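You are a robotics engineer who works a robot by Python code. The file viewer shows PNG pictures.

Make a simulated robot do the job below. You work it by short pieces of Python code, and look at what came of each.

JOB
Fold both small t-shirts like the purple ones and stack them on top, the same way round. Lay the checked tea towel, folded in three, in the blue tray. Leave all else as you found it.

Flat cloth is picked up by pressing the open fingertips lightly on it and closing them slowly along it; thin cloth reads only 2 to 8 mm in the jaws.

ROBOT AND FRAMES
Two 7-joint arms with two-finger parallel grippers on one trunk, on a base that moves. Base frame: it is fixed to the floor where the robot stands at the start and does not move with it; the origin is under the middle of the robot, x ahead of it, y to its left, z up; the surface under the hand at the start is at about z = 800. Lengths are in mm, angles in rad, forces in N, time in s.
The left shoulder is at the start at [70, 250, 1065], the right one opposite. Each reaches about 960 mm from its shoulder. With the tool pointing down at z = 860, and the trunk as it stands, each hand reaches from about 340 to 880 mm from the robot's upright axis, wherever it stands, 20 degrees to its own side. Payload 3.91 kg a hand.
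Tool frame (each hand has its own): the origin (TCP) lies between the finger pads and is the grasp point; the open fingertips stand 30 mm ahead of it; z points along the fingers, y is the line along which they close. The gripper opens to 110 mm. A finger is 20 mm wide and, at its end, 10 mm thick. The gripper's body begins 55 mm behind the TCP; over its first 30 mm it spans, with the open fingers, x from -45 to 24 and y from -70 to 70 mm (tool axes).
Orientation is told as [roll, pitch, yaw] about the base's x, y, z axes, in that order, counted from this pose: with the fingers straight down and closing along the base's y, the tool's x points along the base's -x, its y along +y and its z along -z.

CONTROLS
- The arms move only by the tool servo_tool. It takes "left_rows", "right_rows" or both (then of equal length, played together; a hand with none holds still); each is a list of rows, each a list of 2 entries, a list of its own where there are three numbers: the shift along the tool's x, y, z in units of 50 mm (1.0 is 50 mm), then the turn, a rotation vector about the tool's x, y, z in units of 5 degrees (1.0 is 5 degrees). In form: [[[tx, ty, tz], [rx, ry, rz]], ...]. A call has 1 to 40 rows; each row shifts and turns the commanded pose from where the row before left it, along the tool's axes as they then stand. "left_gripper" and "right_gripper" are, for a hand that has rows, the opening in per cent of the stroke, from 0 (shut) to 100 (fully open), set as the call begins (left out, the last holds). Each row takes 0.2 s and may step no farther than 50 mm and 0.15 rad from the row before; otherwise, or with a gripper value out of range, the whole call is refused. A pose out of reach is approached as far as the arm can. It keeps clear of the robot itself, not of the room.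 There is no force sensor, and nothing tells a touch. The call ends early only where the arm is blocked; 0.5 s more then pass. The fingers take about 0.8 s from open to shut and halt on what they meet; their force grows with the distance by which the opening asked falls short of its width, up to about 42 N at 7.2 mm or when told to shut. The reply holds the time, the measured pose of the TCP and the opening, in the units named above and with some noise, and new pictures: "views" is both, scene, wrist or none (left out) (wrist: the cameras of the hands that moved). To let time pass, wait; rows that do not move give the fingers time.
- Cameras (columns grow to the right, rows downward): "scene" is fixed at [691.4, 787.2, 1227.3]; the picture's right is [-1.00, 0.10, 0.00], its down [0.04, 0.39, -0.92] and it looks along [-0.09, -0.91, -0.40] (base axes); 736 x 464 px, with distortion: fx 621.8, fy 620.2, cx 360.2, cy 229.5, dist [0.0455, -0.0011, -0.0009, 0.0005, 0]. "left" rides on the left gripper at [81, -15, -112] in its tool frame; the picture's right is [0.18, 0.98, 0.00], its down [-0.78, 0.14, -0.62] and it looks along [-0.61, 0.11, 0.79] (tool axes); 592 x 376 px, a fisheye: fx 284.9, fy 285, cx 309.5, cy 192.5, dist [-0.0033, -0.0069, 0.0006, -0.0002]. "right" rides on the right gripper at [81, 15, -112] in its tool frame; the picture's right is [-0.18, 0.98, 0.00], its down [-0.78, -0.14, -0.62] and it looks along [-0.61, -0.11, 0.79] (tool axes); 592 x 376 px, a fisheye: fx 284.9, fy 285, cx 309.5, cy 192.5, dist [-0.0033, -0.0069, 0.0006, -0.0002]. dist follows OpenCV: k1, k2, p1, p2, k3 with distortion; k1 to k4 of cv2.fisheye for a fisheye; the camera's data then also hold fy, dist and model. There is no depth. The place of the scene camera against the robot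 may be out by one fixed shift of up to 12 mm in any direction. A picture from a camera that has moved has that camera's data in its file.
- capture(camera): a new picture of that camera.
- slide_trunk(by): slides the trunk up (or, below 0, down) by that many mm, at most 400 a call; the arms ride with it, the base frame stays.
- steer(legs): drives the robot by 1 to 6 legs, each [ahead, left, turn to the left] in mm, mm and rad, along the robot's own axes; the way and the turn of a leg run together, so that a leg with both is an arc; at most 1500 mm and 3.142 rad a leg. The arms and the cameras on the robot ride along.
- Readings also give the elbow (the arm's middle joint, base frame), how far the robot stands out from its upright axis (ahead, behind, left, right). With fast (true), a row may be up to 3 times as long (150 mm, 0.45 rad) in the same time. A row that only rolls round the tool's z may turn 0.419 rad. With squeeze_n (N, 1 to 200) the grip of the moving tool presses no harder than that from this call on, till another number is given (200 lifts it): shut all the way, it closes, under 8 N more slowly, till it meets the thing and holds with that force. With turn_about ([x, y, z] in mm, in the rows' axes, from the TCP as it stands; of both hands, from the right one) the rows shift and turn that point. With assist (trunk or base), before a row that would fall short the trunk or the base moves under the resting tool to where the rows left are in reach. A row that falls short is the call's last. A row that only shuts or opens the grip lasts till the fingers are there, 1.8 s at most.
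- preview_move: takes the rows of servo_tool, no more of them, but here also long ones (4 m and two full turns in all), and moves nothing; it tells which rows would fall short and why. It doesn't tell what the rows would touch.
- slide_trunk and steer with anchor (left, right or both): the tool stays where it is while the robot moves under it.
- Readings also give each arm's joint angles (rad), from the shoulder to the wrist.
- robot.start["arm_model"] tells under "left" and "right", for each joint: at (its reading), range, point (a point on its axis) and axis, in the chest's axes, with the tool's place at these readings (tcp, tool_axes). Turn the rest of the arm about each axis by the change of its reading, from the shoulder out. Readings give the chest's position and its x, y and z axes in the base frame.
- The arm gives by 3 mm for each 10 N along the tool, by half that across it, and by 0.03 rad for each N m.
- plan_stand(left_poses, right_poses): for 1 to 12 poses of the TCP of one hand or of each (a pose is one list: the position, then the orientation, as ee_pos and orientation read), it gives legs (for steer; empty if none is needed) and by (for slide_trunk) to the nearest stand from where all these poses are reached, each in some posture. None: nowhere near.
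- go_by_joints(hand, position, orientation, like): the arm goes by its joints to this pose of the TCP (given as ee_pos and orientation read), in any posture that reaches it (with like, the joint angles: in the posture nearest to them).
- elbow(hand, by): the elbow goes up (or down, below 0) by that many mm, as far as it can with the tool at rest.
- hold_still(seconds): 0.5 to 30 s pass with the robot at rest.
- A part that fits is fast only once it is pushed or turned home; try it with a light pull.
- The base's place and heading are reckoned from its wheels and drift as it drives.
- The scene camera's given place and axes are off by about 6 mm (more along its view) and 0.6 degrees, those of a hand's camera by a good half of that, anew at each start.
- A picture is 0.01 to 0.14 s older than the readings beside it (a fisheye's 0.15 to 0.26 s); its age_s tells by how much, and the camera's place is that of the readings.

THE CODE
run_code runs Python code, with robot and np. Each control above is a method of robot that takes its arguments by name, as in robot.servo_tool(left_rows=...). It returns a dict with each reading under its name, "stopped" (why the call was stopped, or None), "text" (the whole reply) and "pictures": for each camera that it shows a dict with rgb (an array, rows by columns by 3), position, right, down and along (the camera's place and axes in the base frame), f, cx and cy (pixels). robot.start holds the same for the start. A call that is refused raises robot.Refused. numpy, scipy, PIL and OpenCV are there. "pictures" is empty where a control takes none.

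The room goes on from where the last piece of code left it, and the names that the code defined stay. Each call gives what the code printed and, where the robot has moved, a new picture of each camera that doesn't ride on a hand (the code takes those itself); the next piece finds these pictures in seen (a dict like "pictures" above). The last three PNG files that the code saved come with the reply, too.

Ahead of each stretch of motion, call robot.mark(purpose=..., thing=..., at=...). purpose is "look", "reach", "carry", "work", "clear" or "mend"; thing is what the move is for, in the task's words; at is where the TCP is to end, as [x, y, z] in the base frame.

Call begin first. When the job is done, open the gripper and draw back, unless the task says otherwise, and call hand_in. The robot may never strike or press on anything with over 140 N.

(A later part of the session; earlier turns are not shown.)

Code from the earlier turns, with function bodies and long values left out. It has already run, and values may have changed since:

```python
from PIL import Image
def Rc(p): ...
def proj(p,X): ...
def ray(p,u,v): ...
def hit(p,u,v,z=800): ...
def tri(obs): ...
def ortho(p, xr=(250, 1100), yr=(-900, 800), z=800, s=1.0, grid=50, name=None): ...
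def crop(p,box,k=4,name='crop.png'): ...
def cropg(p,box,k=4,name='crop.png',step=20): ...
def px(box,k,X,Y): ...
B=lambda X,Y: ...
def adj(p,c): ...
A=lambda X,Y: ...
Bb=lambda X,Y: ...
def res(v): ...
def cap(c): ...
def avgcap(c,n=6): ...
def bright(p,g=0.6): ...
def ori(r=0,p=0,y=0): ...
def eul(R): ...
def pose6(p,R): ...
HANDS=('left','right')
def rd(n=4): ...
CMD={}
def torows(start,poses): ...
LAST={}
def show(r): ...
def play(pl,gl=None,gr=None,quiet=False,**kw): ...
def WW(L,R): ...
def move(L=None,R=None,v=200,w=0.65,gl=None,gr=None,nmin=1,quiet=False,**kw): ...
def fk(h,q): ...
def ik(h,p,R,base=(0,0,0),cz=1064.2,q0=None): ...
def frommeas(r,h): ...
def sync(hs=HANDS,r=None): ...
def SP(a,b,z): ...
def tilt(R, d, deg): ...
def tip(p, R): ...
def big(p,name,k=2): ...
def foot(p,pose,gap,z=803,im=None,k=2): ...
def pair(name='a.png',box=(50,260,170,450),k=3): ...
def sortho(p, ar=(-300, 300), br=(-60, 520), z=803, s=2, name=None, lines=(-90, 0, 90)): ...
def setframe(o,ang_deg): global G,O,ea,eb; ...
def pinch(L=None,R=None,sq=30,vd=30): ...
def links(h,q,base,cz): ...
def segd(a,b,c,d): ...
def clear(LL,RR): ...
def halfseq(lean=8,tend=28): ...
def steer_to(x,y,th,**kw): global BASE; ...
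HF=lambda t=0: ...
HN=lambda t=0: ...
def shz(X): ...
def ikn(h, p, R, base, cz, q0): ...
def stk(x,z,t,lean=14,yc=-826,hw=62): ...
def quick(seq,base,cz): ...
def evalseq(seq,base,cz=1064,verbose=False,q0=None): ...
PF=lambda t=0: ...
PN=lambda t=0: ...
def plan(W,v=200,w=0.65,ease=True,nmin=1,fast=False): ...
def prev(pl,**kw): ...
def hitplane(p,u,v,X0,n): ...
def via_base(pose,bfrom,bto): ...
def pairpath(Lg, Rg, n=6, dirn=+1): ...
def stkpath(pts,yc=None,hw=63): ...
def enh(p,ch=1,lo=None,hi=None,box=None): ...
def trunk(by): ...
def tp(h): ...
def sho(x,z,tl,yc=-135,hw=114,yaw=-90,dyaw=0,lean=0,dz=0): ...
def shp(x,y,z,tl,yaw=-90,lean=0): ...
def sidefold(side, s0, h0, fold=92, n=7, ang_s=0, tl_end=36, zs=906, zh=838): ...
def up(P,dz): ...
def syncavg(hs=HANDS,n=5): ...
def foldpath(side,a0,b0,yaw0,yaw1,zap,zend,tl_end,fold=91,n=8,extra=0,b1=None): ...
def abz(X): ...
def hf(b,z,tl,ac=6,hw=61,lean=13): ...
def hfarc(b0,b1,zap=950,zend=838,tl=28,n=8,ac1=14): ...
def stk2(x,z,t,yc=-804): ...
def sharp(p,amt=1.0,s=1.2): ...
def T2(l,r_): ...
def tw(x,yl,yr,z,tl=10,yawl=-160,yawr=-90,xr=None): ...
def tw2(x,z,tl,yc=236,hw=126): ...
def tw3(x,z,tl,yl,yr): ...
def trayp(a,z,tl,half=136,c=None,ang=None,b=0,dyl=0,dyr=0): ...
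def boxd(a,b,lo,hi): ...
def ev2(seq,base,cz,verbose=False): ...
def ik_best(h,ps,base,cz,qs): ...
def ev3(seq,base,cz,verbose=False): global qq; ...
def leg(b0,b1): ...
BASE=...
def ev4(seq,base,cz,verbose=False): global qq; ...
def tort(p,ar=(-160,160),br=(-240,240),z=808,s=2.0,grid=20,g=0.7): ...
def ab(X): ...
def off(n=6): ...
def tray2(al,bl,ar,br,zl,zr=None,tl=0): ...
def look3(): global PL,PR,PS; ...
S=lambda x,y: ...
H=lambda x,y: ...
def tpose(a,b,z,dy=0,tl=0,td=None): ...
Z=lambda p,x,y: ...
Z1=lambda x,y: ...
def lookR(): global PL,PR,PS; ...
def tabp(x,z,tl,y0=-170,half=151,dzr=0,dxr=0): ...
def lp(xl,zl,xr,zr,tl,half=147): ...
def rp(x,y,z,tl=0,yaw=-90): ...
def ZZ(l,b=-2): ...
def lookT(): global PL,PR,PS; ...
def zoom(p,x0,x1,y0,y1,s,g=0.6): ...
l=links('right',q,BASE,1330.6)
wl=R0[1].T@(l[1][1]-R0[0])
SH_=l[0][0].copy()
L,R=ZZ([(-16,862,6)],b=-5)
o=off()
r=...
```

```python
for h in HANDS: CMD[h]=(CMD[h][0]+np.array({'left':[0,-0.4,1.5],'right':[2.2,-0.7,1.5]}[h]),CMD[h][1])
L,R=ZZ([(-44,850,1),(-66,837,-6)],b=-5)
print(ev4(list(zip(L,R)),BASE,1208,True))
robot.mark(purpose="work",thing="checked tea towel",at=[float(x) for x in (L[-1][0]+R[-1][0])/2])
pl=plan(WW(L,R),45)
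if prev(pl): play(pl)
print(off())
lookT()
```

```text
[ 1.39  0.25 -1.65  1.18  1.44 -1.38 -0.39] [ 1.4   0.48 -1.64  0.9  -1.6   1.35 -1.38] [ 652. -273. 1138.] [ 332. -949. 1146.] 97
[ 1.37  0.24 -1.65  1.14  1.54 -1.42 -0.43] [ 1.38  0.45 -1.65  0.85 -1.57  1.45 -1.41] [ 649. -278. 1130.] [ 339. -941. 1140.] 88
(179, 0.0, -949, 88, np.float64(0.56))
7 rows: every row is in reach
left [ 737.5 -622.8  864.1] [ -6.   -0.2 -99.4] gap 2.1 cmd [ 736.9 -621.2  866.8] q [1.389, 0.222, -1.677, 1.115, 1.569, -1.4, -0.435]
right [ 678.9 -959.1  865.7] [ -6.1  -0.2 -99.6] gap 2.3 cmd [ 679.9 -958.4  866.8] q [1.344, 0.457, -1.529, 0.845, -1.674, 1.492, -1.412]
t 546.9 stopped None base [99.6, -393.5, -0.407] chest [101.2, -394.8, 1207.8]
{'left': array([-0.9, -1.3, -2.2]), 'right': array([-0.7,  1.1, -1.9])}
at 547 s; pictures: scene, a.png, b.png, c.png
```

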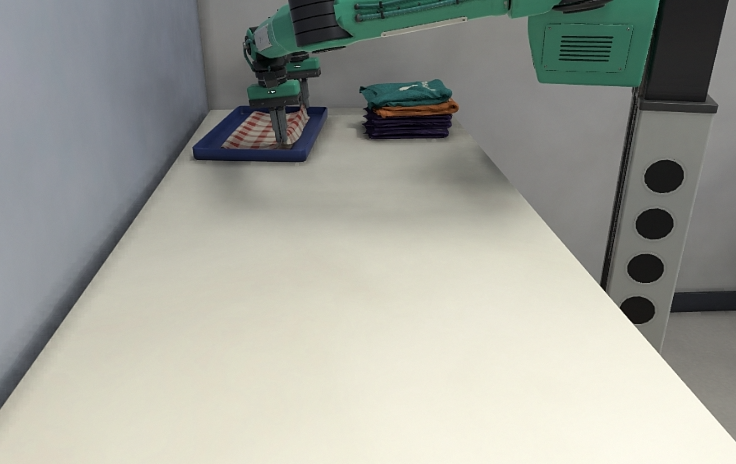

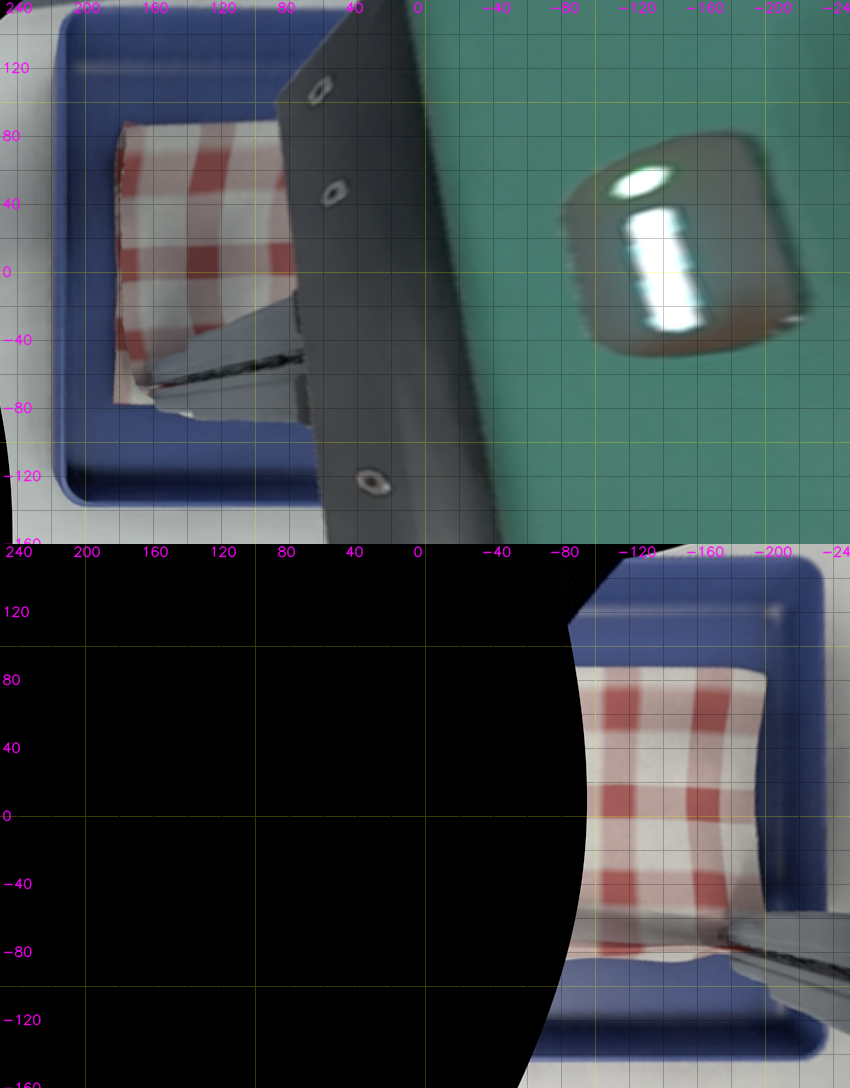

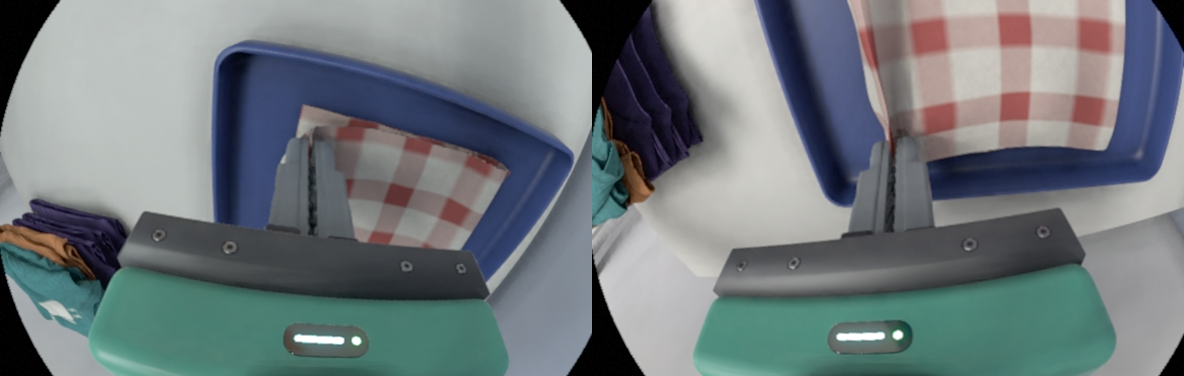

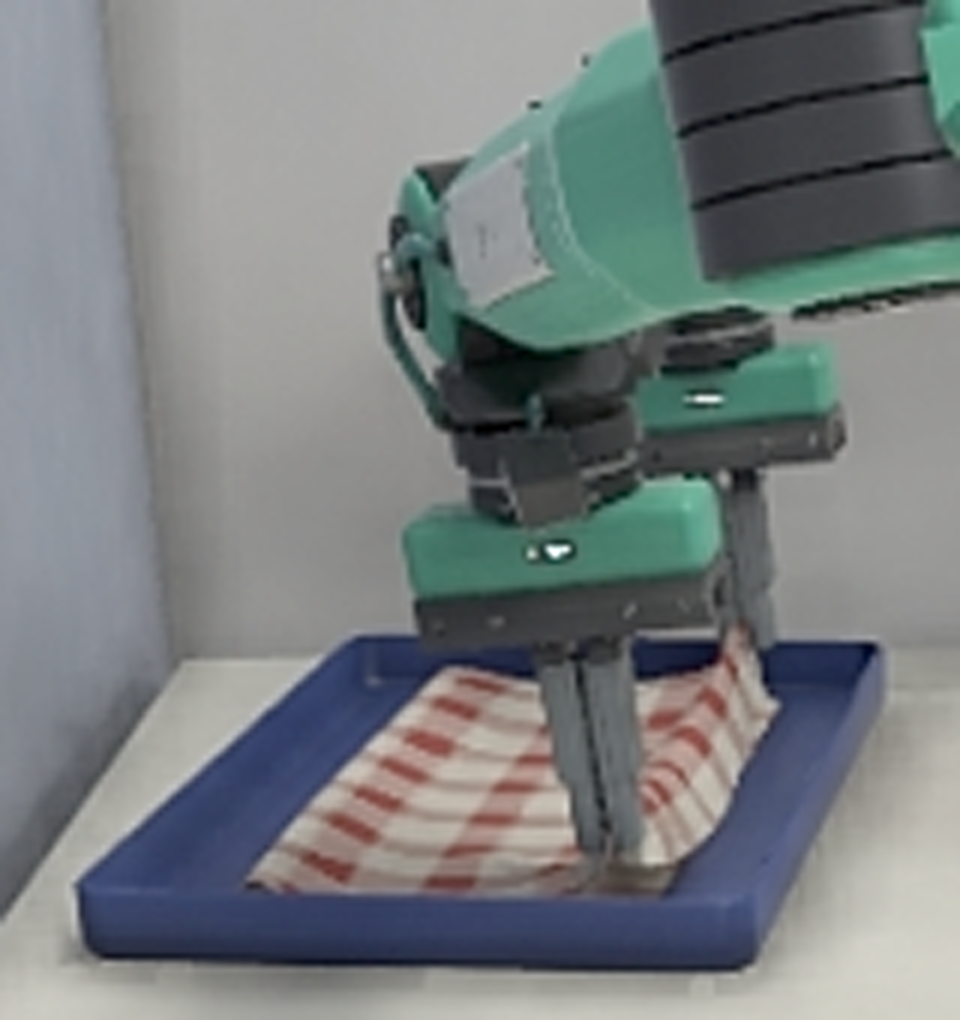

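```python
L,R=ZZ([(-67,830,-7),(-59,823,-7),(-56,817,-6)],b=-5)
robot.mark(purpose="work",thing="checked tea towel",at=[float(x) for x in (L[-1][0]+R[-1][0])/2])
pl=plan(WW(L,R),22)
if prev(pl): play(pl)
print(off())
lookT()
```

```text
7 rows: every row is in reach
left [ 747.2 -623.5  845.4] [ -6.1   0.  -99.4] gap 2.1 cmd [ 746.8 -622.9  846.8] q [1.363, 0.197, -1.677, 1.042, 1.557, -1.386, -0.482]
right [ 690.4 -960.2  846.5] [ -6.   -0.1 -99.7] gap 2.3 cmd [ 689.7 -960.1  846.8] q [1.326, 0.4, -1.529, 0.731, -1.674, 1.464, -1.468]
t 548.6 stopped None base [99.6, -393.5, -0.407] chest [101.0, -394.8, 1207.8]
{'left': array([-0.7, -0.6, -1.1]), 'right': array([ 1.3, -0.2, -0.8])}
at 549 s; pictures: scene, a.png, b.png, c.png
```

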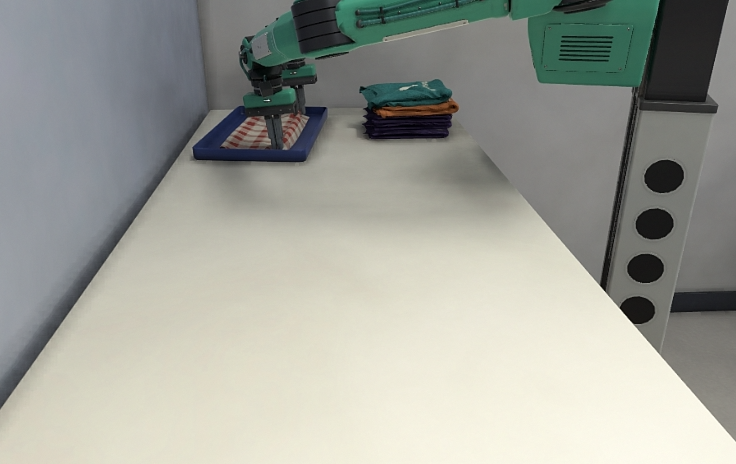

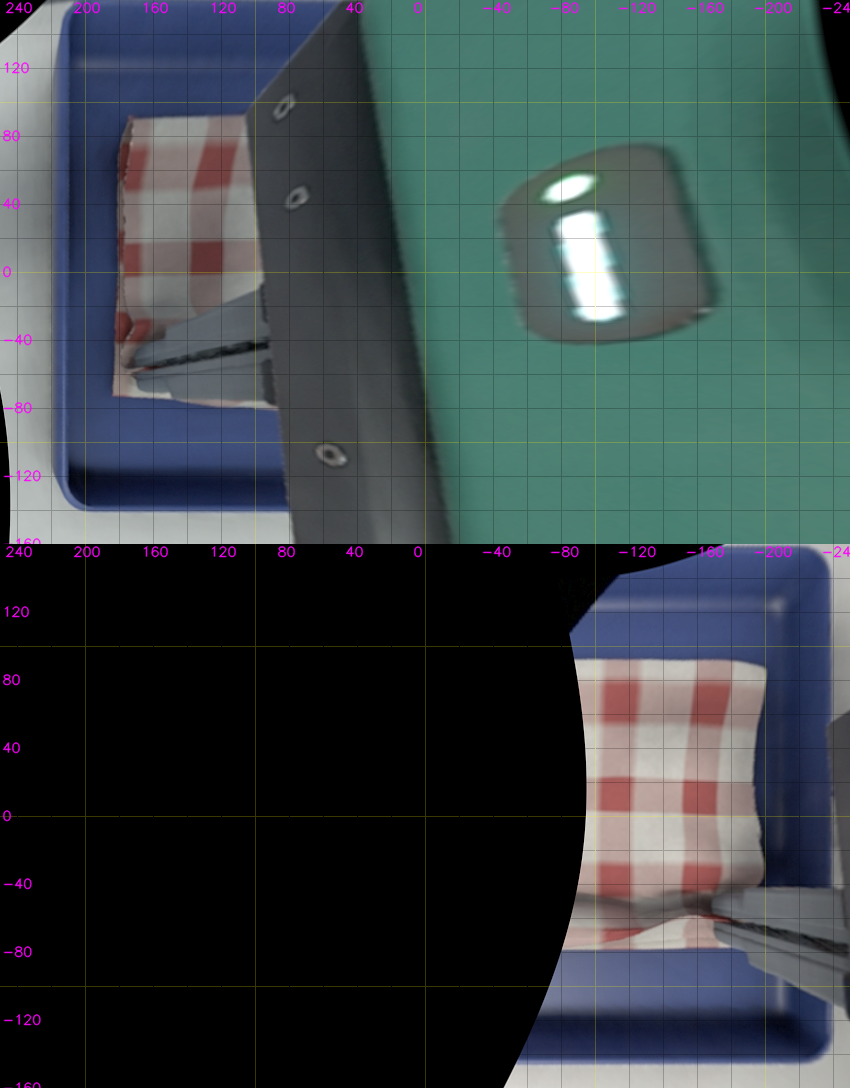

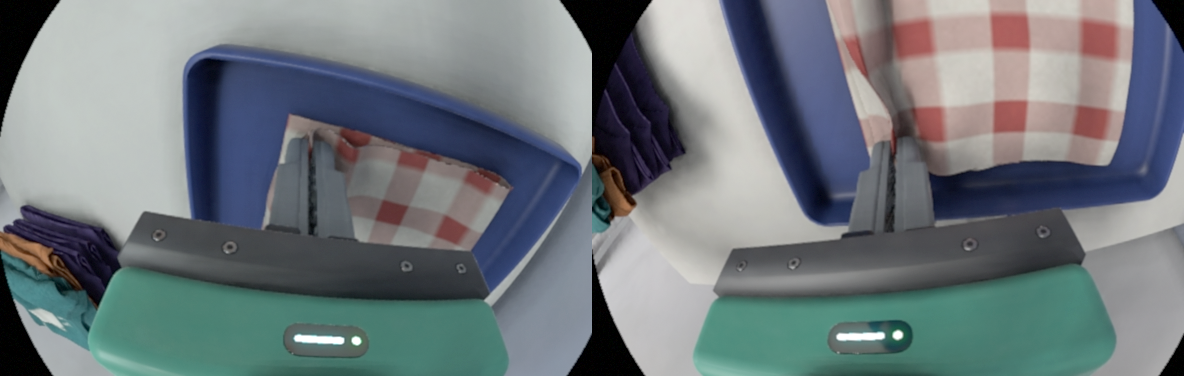

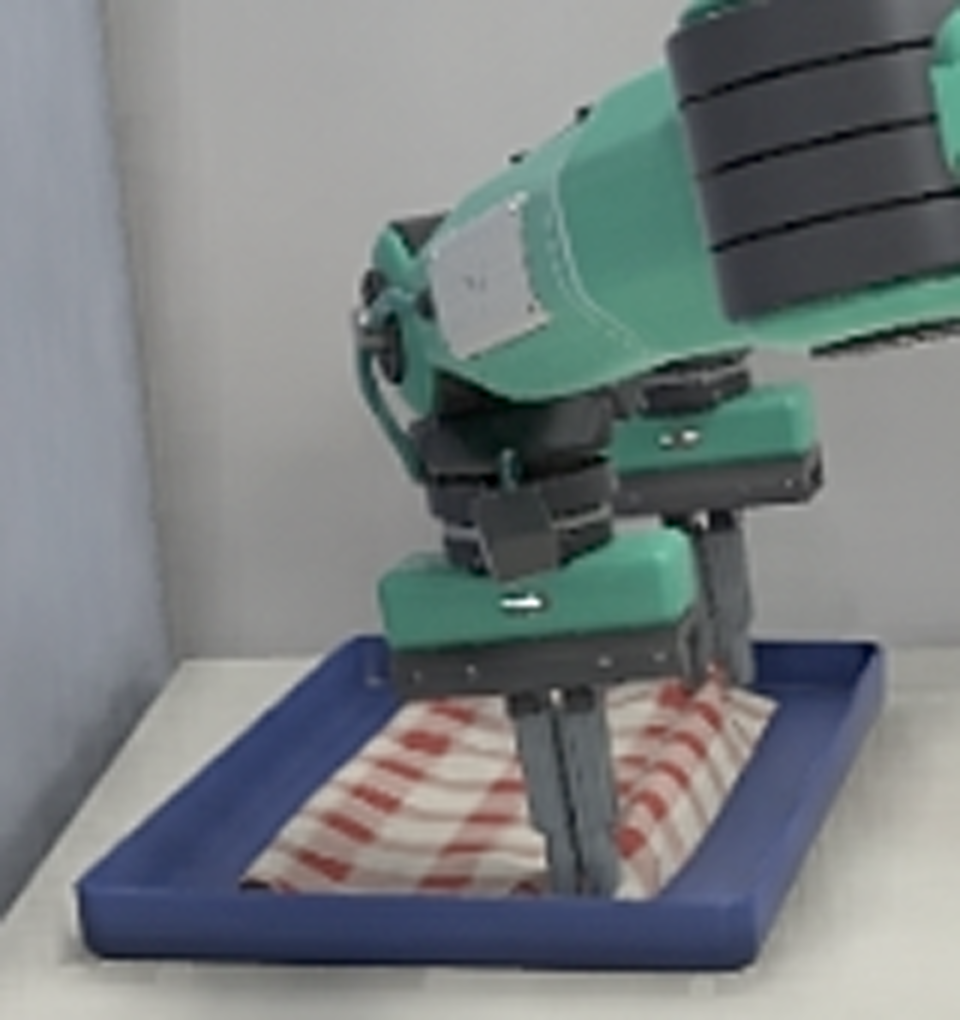

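```python
PS=avgcap('scene',12);PR=avgcap('right',8);PL=avgcap('left',8)
Image.fromarray(zoom(PR,210,370,0,190,5.5,0.8)).save('a.png')
Image.fromarray(zoom(PL,240,400,95,245,6,0.7)).save('b.png')
Image.fromarray(zoom(PS,210,330,95,160,10,0.9)).save('c.png')
```

```text
at 549 s; pictures: a.png, b.png, c.png
```

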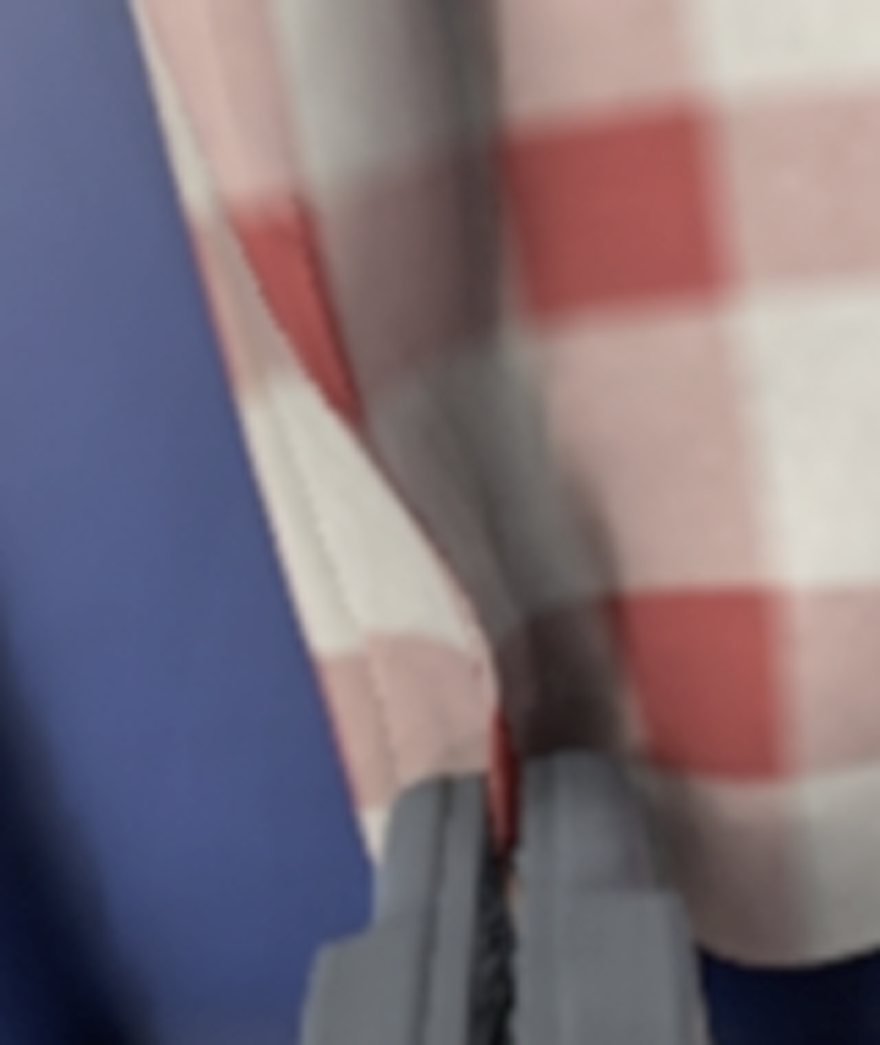

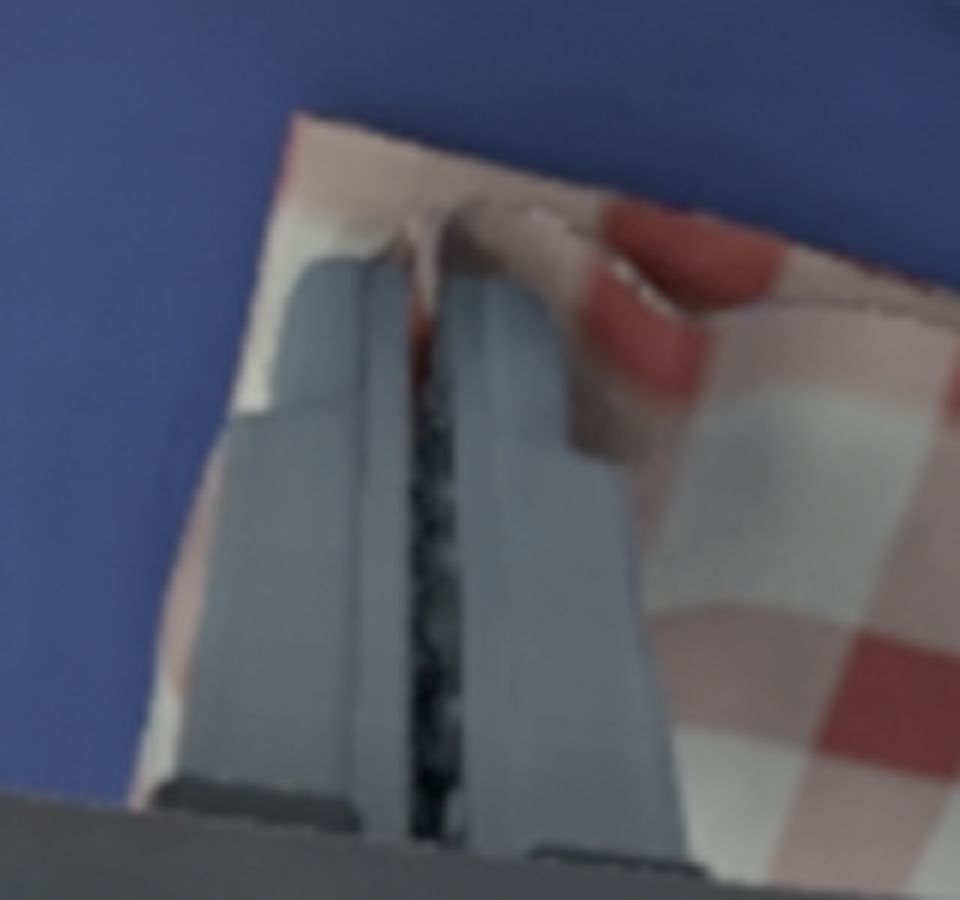

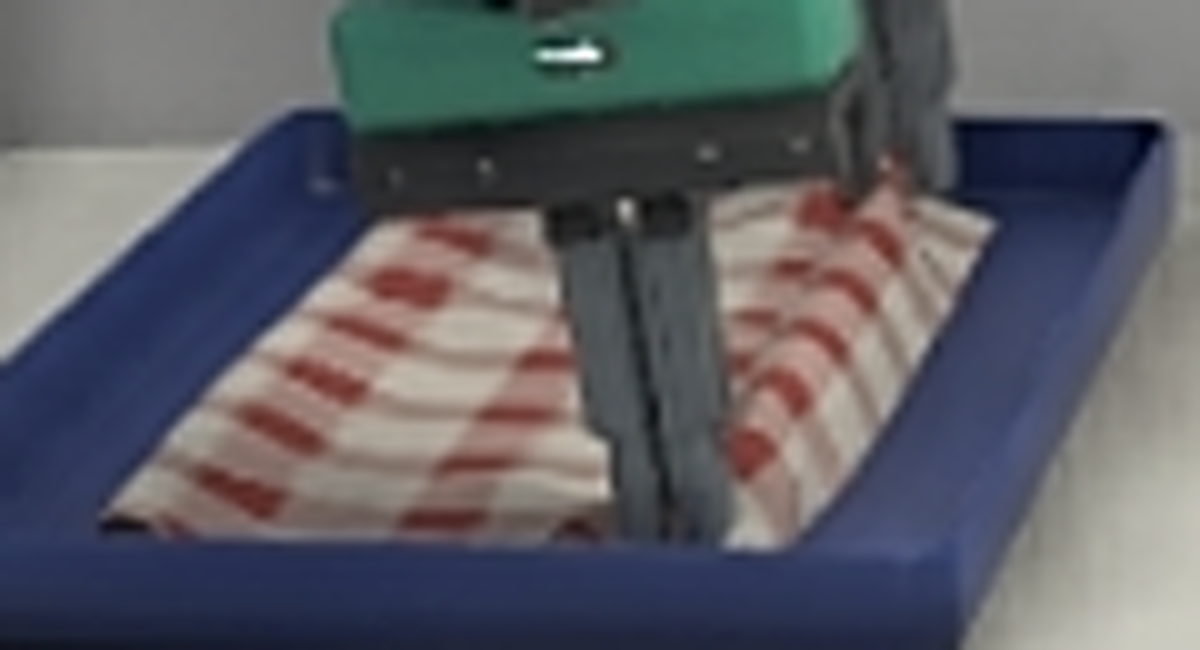

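```python
L,R=ZZ([(-57,817,-6),(-68,816.5,-2)],b=-5)
robot.mark(purpose="clear",thing="checked tea towel",at=[float(x) for x in (L[-1][0]+R[-1][0])/2])
pl=plan(WW(L,R),[3,20],nmin=5)
play(pl,gl=40,gr=40)
PS=avgcap('scene',12);PR=avgcap('right',8);PL=avgcap('left',8)
Image.fromarray(zoom(PR,170,410,0,220,4,0.8)).save('a.png')
Image.fromarray(zoom(PL,220,420,95,245,5,0.7)).save('b.png')
Image.fromarray(zoom(PS,210,330,95,160,10,0.9)).save('c.png')
```

```text
left [ 732.5 -620.7  845.7] [ -2.3   0.  -99.4] gap 40.2 cmd [ 732.9 -620.5  846.5] q [1.37, 0.234, -1.698, 1.166, 1.491, -1.347, -0.382]
right [ 675.5 -958.4  844.9] [ -2.1  -0.2 -99.6] gap 40.3 cmd [ 675.9 -957.7  846.5] q [1.312, 0.501, -1.529, 0.92, -1.7, 1.4, -1.379]
t 550.6 stopped None base [99.6, -393.5, -0.407] chest [100.9, -394.8, 1207.8]
at 551 s; pictures: scene, a.png, b.png, c.png
```

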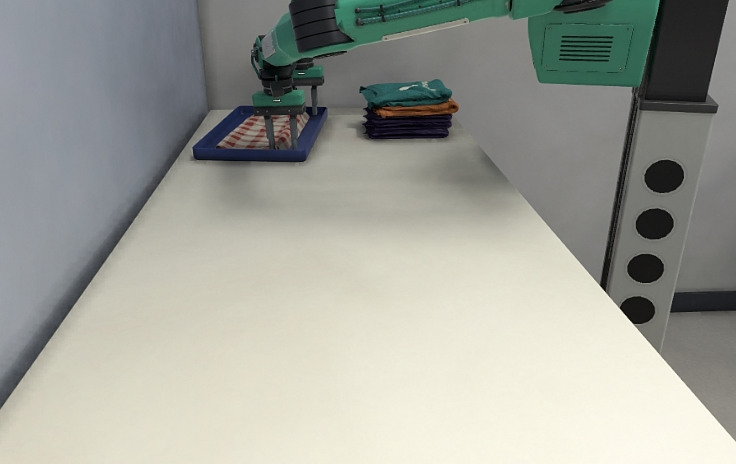

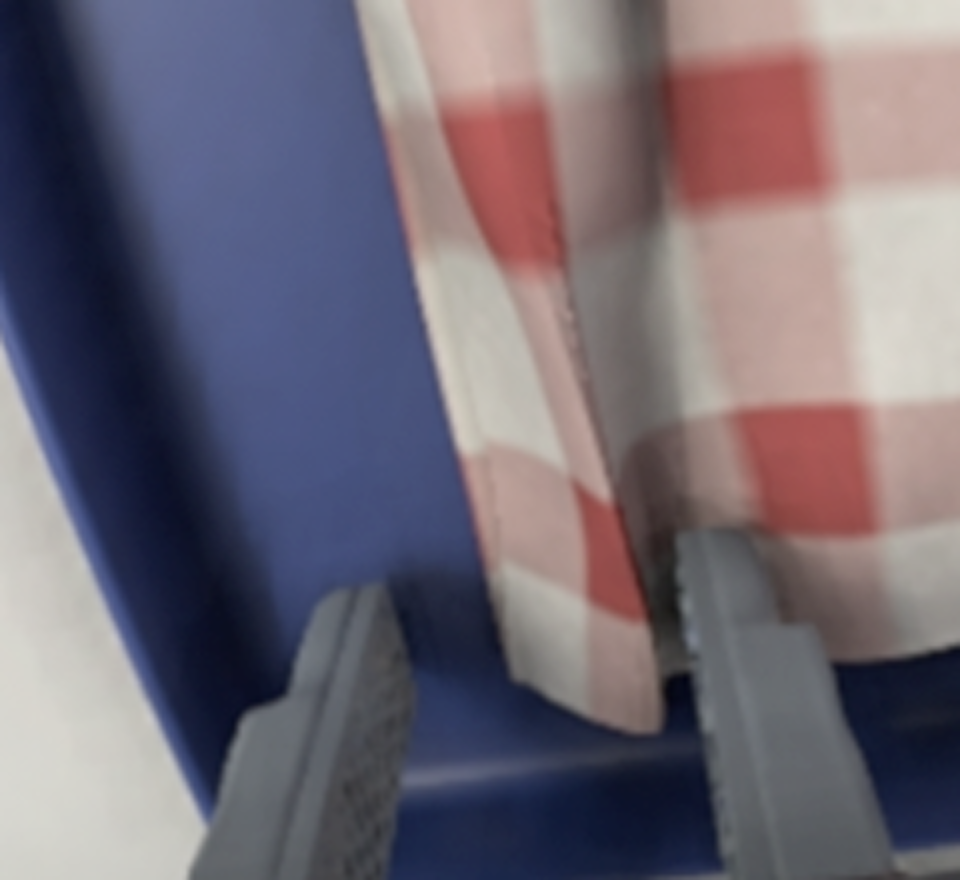

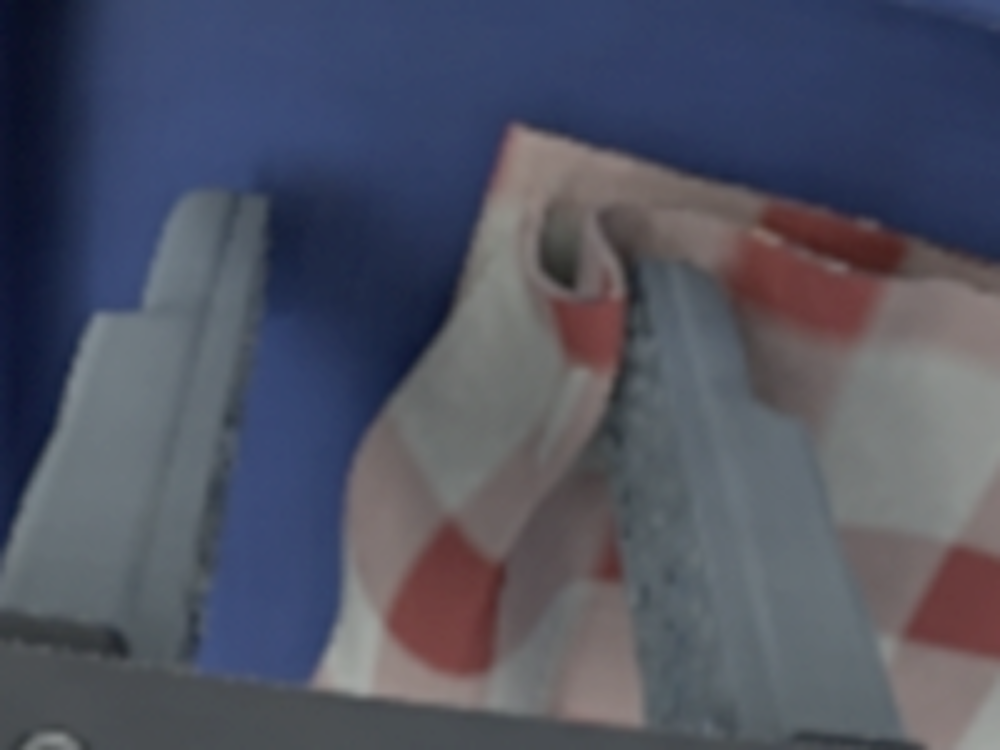

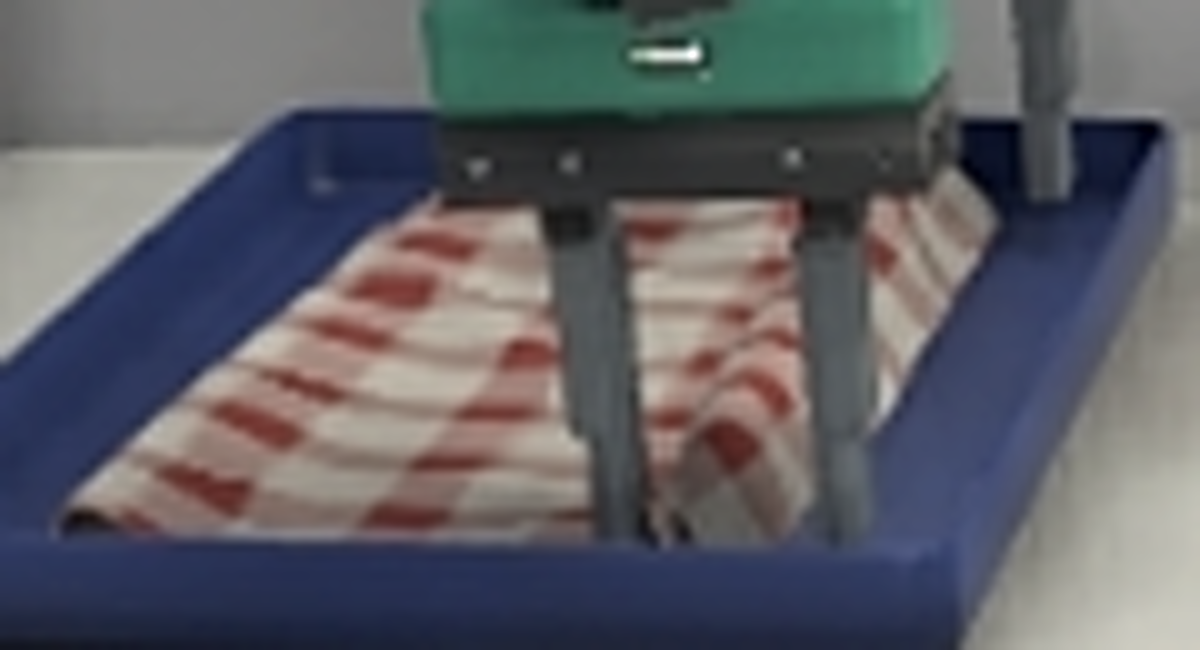

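```python
def ZH(l,half,b=-5):
    P=[trayp(a,z,t,half=half,b=b) for a,z,t in l]; return [p[0] for p in P],[p[1] for p in P]
L0,R0_=ZZ([(-66,850,0)],b=-5)
L1,R1=ZH([(-20,880,8)],135); L2,R2=ZH([(35,862,16)],105)
L3,R3=ZH([(40,810,16),(78,810,20)],105)
print(ev4(list(zip(L0+L1+L2+L3,R0_+R1+R2+R3)),BASE,1208,True))
prev(plan(WW(L0+L1+L2+L3,R0_+R1+R2+R3),120))
robot.mark(purpose="clear",thing="checked tea towel",at=[float(x) for x in (L0[-1][0]+R0_[-1][0])/2])
play(plan(WW(L0,R0_),80),quiet=True)
robot.mark(purpose="mend",thing="checked tea towel",at=[float(x) for x in (L2[-1][0]+R2[-1][0])/2])
play(plan(WW(L1+L2,R1+R2),120),gl=0,gr=0)
lookT()
```

```text
[ 1.39  0.27 -1.65  1.25  1.44 -1.4  -0.34] [ 1.4   0.54 -1.64  1.01 -1.62  1.36 -1.33] [ 653. -265. 1137.] [ 314. -964. 1147.] 79
[ 1.43  0.17 -1.65  1.11  1.37 -1.37 -0.36] [ 1.44  0.48 -1.65  1.01 -1.63  1.26 -1.27] [ 646. -305. 1154.] [ 334. -950. 1162.] 79
[ 1.4   0.04 -1.66  0.86  1.25 -1.27 -0.43] [ 1.41  0.37 -1.64  0.86 -1.69  1.11 -1.27] [ 626. -355. 1141.] [ 364. -916. 1146.] 79
[ 1.32 -0.01 -1.65  0.74  1.2  -1.2  -0.48] [ 1.34  0.31 -1.65  0.74 -1.68  1.04 -1.33] [ 612. -369. 1109.] [ 375. -896. 1118.] 79
[ 1.31 -0.08 -1.65  0.55  1.19 -1.12 -0.58] [ 1.33  0.19 -1.65  0.5  -1.61  0.96 -1.47] [ 598. -394. 1108.] [ 401. -856. 1113.] 79
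(48, 0.0, -964, 79, np.float64(0.32))
12 rows: every row is in reach
left [ 816.4 -701.5  890. ] [ 15.9  -0.1 -99.6] gap 0.0 cmd [ 814.3 -701.2  890.8] q [1.442, 0.016, -1.737, 0.827, 1.332, -1.227, -0.442]
right [ 779.4 -906.8  890.1] [ 16.   -0.2 -99.5] gap 0.1 cmd [ 779.2 -908.3  890.8] q [1.353, 0.363, -1.492, 0.853, -1.808, 1.166, -1.293]
t 554.3 stopped None base [99.6, -393.5, -0.407] chest [102.6, -393.2, 1207.7]
at 554 s; pictures: scene, a.png, b.png, c.png
```

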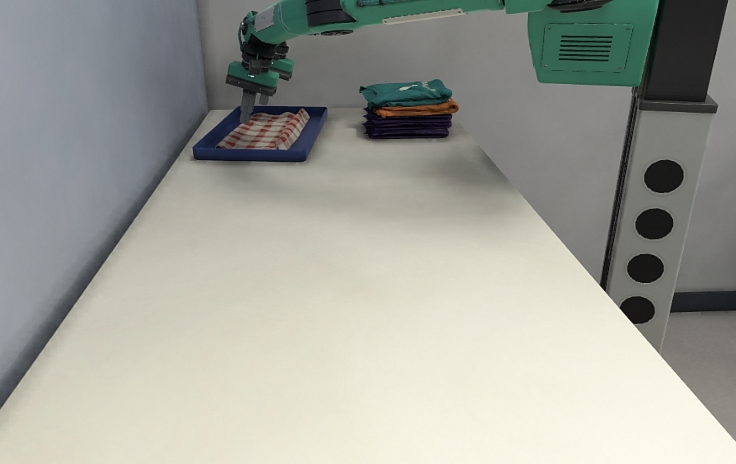

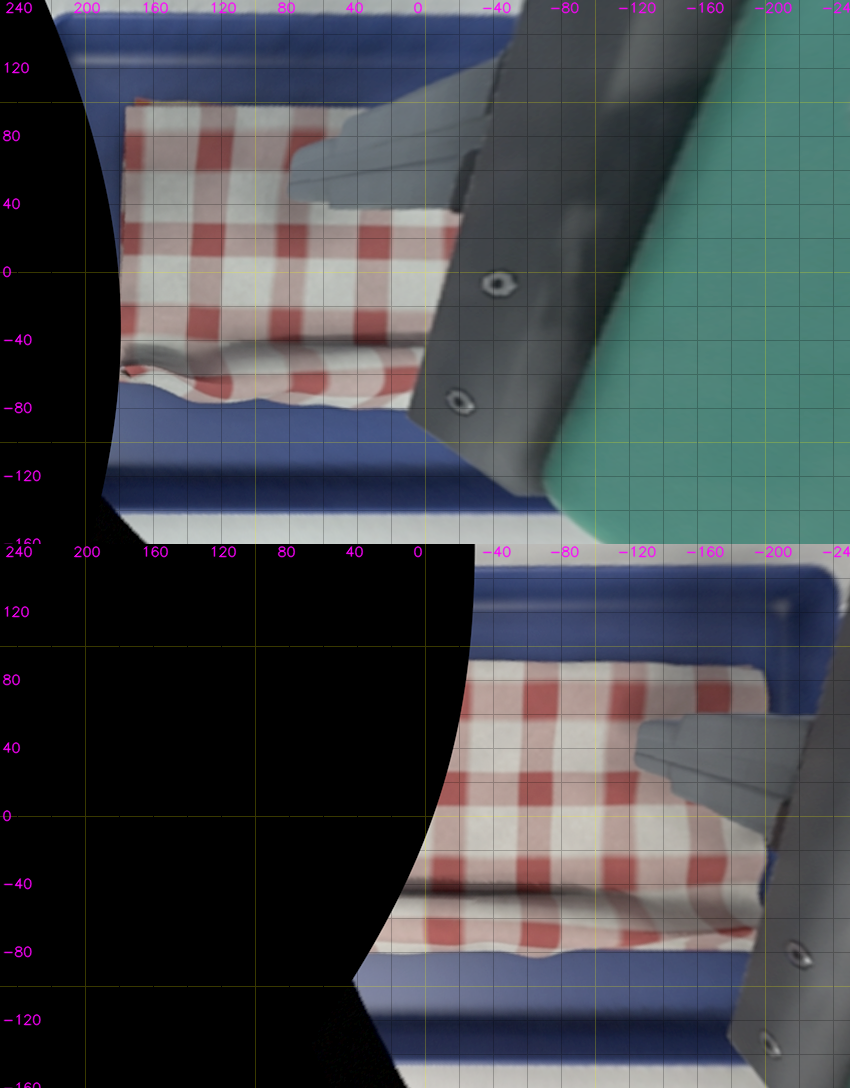

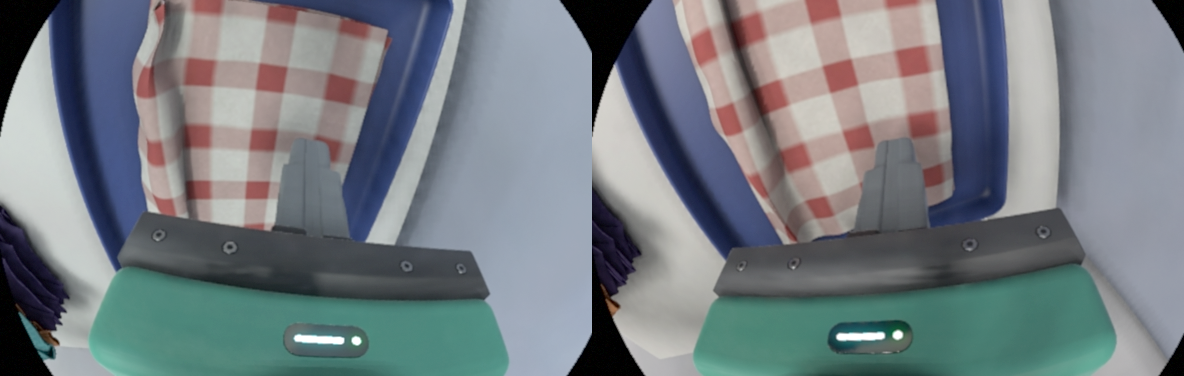

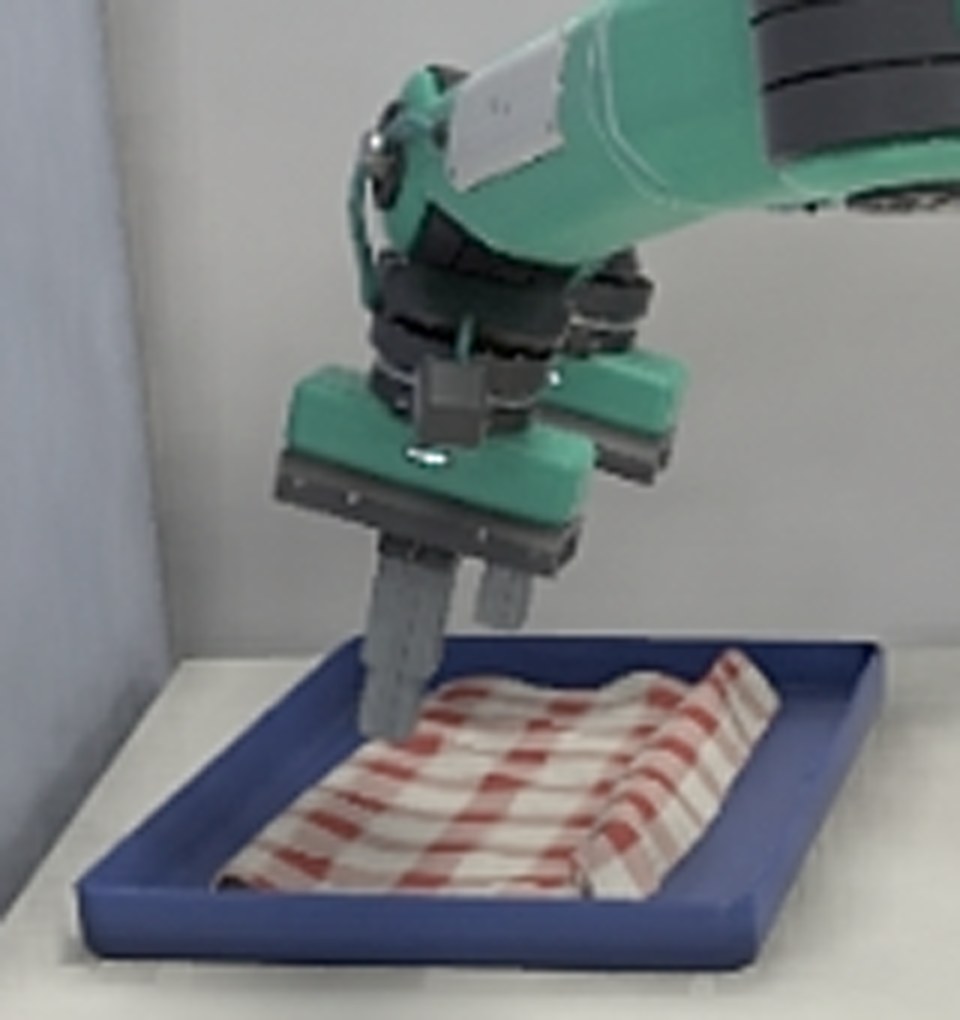

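```python
PS=avgcap('scene',12);PR=avgcap('right',8);PL=avgcap('left',8)
print(ab(PL['position']),ab(PR['position']))
a=tort(PL,ar=(-120,-10),br=(-20,200),z=810,s=5,grid=10); b=tort(PR,ar=(-120,-10),br=(-210,10),z=810,s=5,grid=10)
Image.fromarray(np.vstack([a,b])).save('a.png')
Image.fromarray(np.hstack([zoom(PL,110,230,0,230,4,0.75),zoom(PR,70,240,0,250,4,0.8)[:920]])).save('b.png')
Image.fromarray(zoom(PS,210,330,95,160,10,0.9)).save('c.png')
```

```text
[-17.2 182.3 994.8] [  11.6  -24.8 1002.3]
at 554 s; pictures: a.png, b.png, c.png
```

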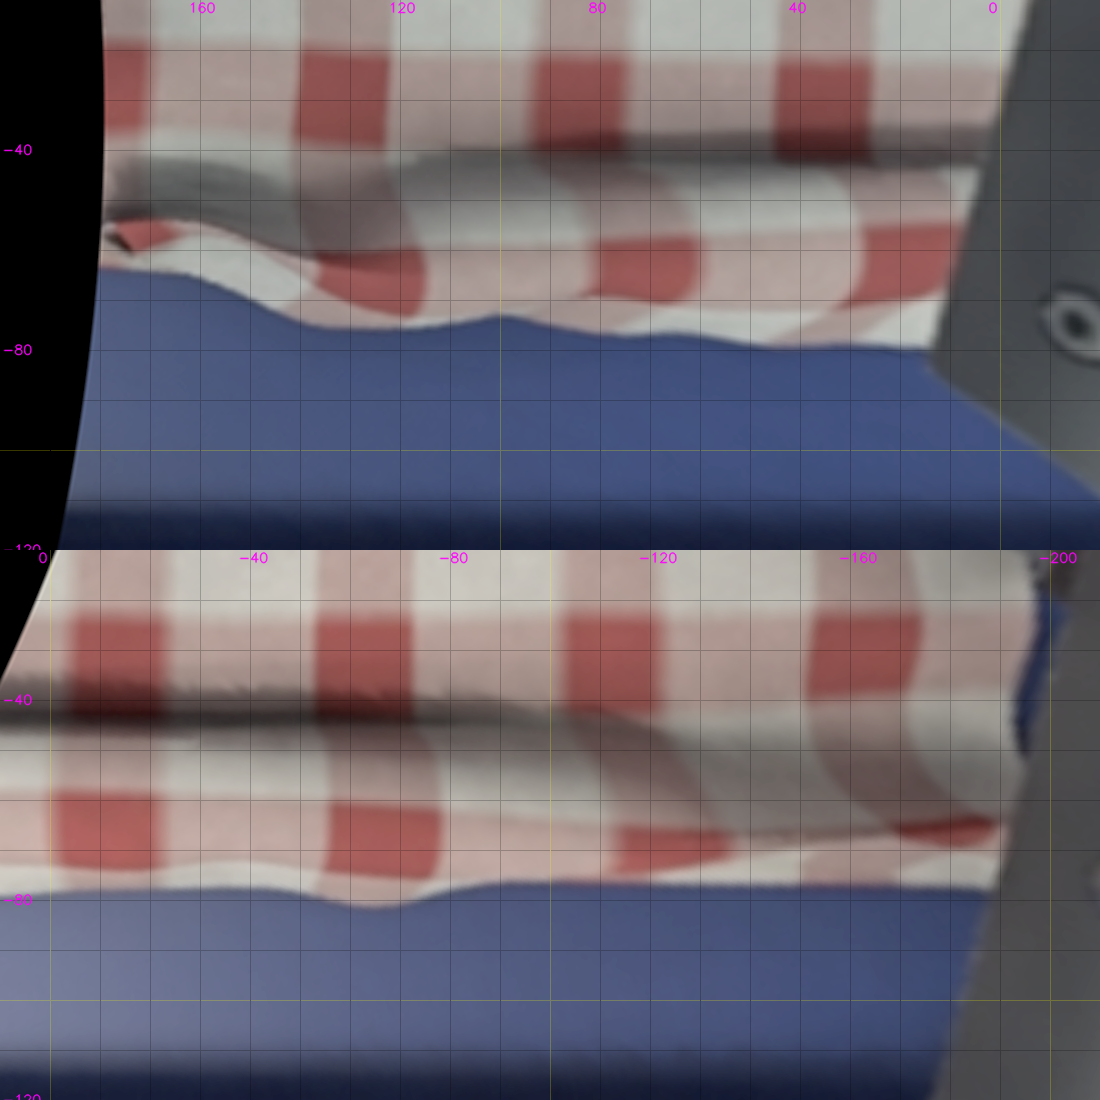

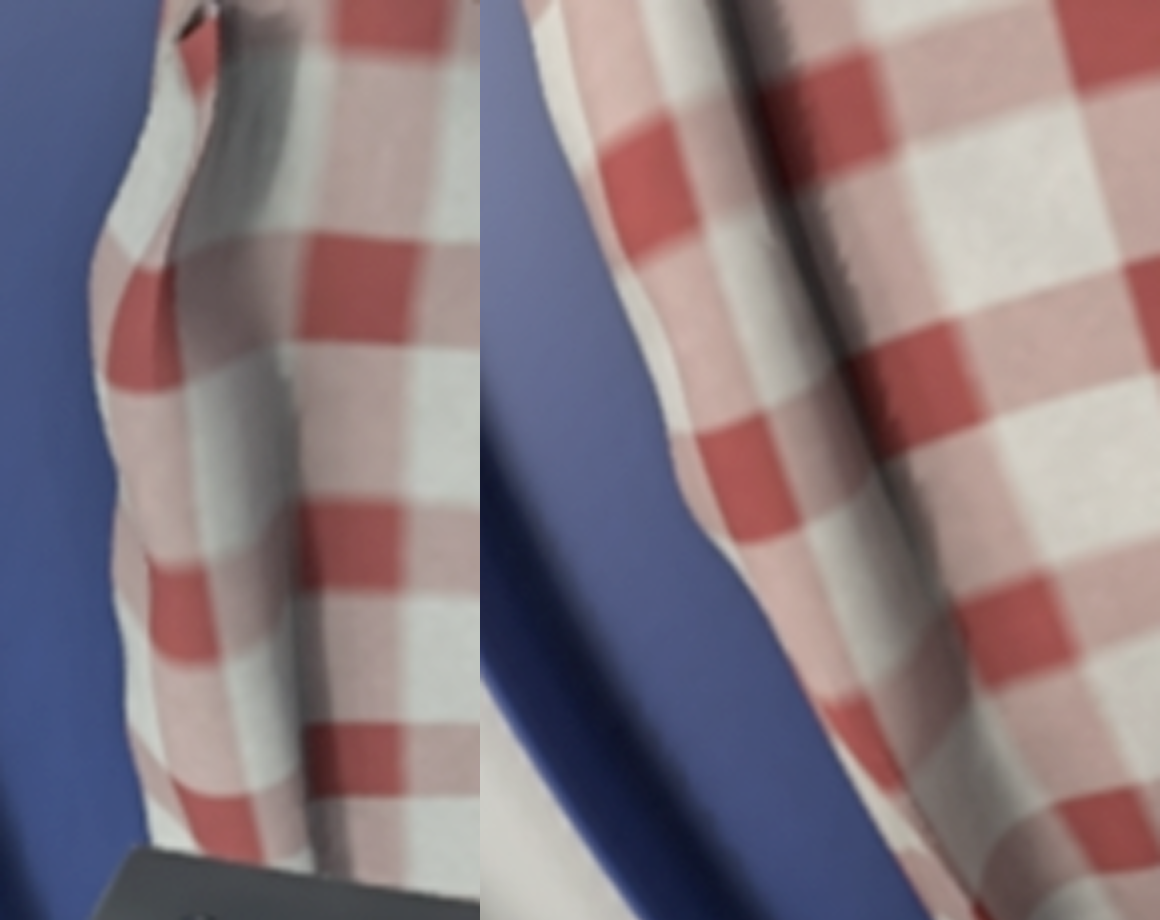

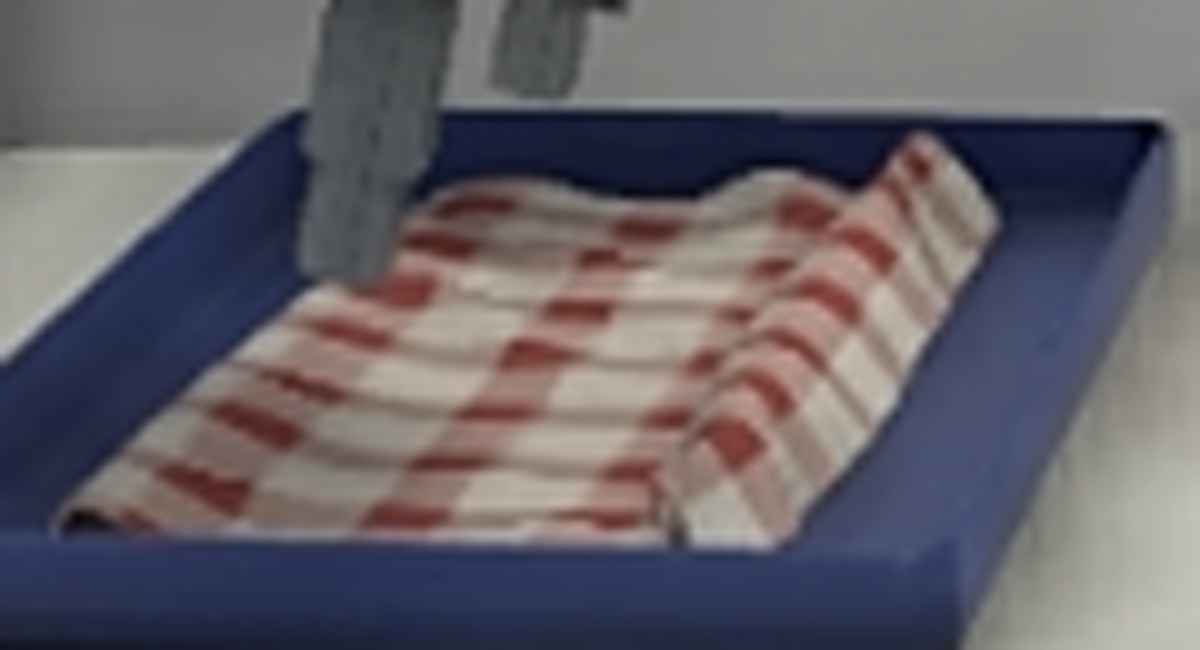

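```python
def HP(al,ar,zl,zr=None,tl=0.4,bl=95,br=-120): return tray2(al,bl,ar,br,zl,zr,tl)
P1=HP(-22,-30,858,tl=2); P2=HP(-26,-34,840); P3=HP(-26,-34,818)
print(ev4([P1,P2,P3],BASE,1208,True))
robot.mark(purpose="mend",thing="checked tea towel",at=[float(x) for x in (P3[0][0]+P3[1][0])/2])
pl=plan(WW([P1[0],P2[0],P3[0]],[P1[1],P2[1],P3[1]]),[90,60,35])
if prev(pl): play(pl,gl=70,gr=70)
o0=off(10); print(o0)
def lookF():
    global PS,PR,PL
    PS=avgcap('scene',10);PR=avgcap('right',5);PL=avgcap('left',5)
    a=tort(PL,ar=(-130,130),br=(20,215),z=811,s=3.2,grid=20); b=tort(PR,ar=(-130,130),br=(-215,-20),z=811,s=3.2,grid=20)
    Image.fromarray(np.hstack([a,b])).save('a.png')
    Image.fromarray(np.hstack([zoom(PL,150,500,20,250,2.2,0.72),zoom(PR,130,480,0,230,2.2,0.8)])).save('b.png')
    Image.fromarray(zoom(PS,200,330,95,160,9,0.9)).save('c.png')
lookF()
```

```text
[ 1.4   0.03 -1.65  0.87  1.47 -1.38 -0.48] [ 1.42  0.42 -1.65  0.93 -1.61  1.34 -1.28] [ 626. -357. 1142.] [ 351. -932. 1150.] 104
[ 1.38  0.02 -1.65  0.83  1.48 -1.38 -0.5 ] [ 1.39  0.4  -1.65  0.9  -1.61  1.35 -1.3 ] [ 621. -361. 1131.] [ 355. -926. 1140.] 99
[ 1.34  0.   -1.65  0.8   1.46 -1.35 -0.52] [ 1.36  0.38 -1.65  0.86 -1.62  1.32 -1.31] [ 616. -365. 1118.] [ 357. -920. 1128.] 96
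(52, 0.0, -932, 96, np.float64(0.41))
9 rows: every row is in reach
left [ 764.  -699.1  846.2] [  0.3  -0.2 -99.5] gap 70.0 cmd [ 761.2 -697.3  848. ] q [1.358, -0.023, -1.674, 0.749, 1.489, -1.34, -0.539]
right [ 715.5 -909.5  846.4] [  0.6   0.2 -99.6] gap 69.9 cmd [ 717.5 -908.   848. ] q [1.316, 0.386, -1.524, 0.853, -1.721, 1.367, -1.33]
t 556.5 stopped None base [99.6, -393.5, -0.407] chest [101.7, -394.5, 1209.0]
{'left': array([ 1.3, -1.8, -0.7]), 'right': array([-0.7, -2.4, -1.4])}
at 557 s; pictures: scene, a.png, b.png, c.png
```

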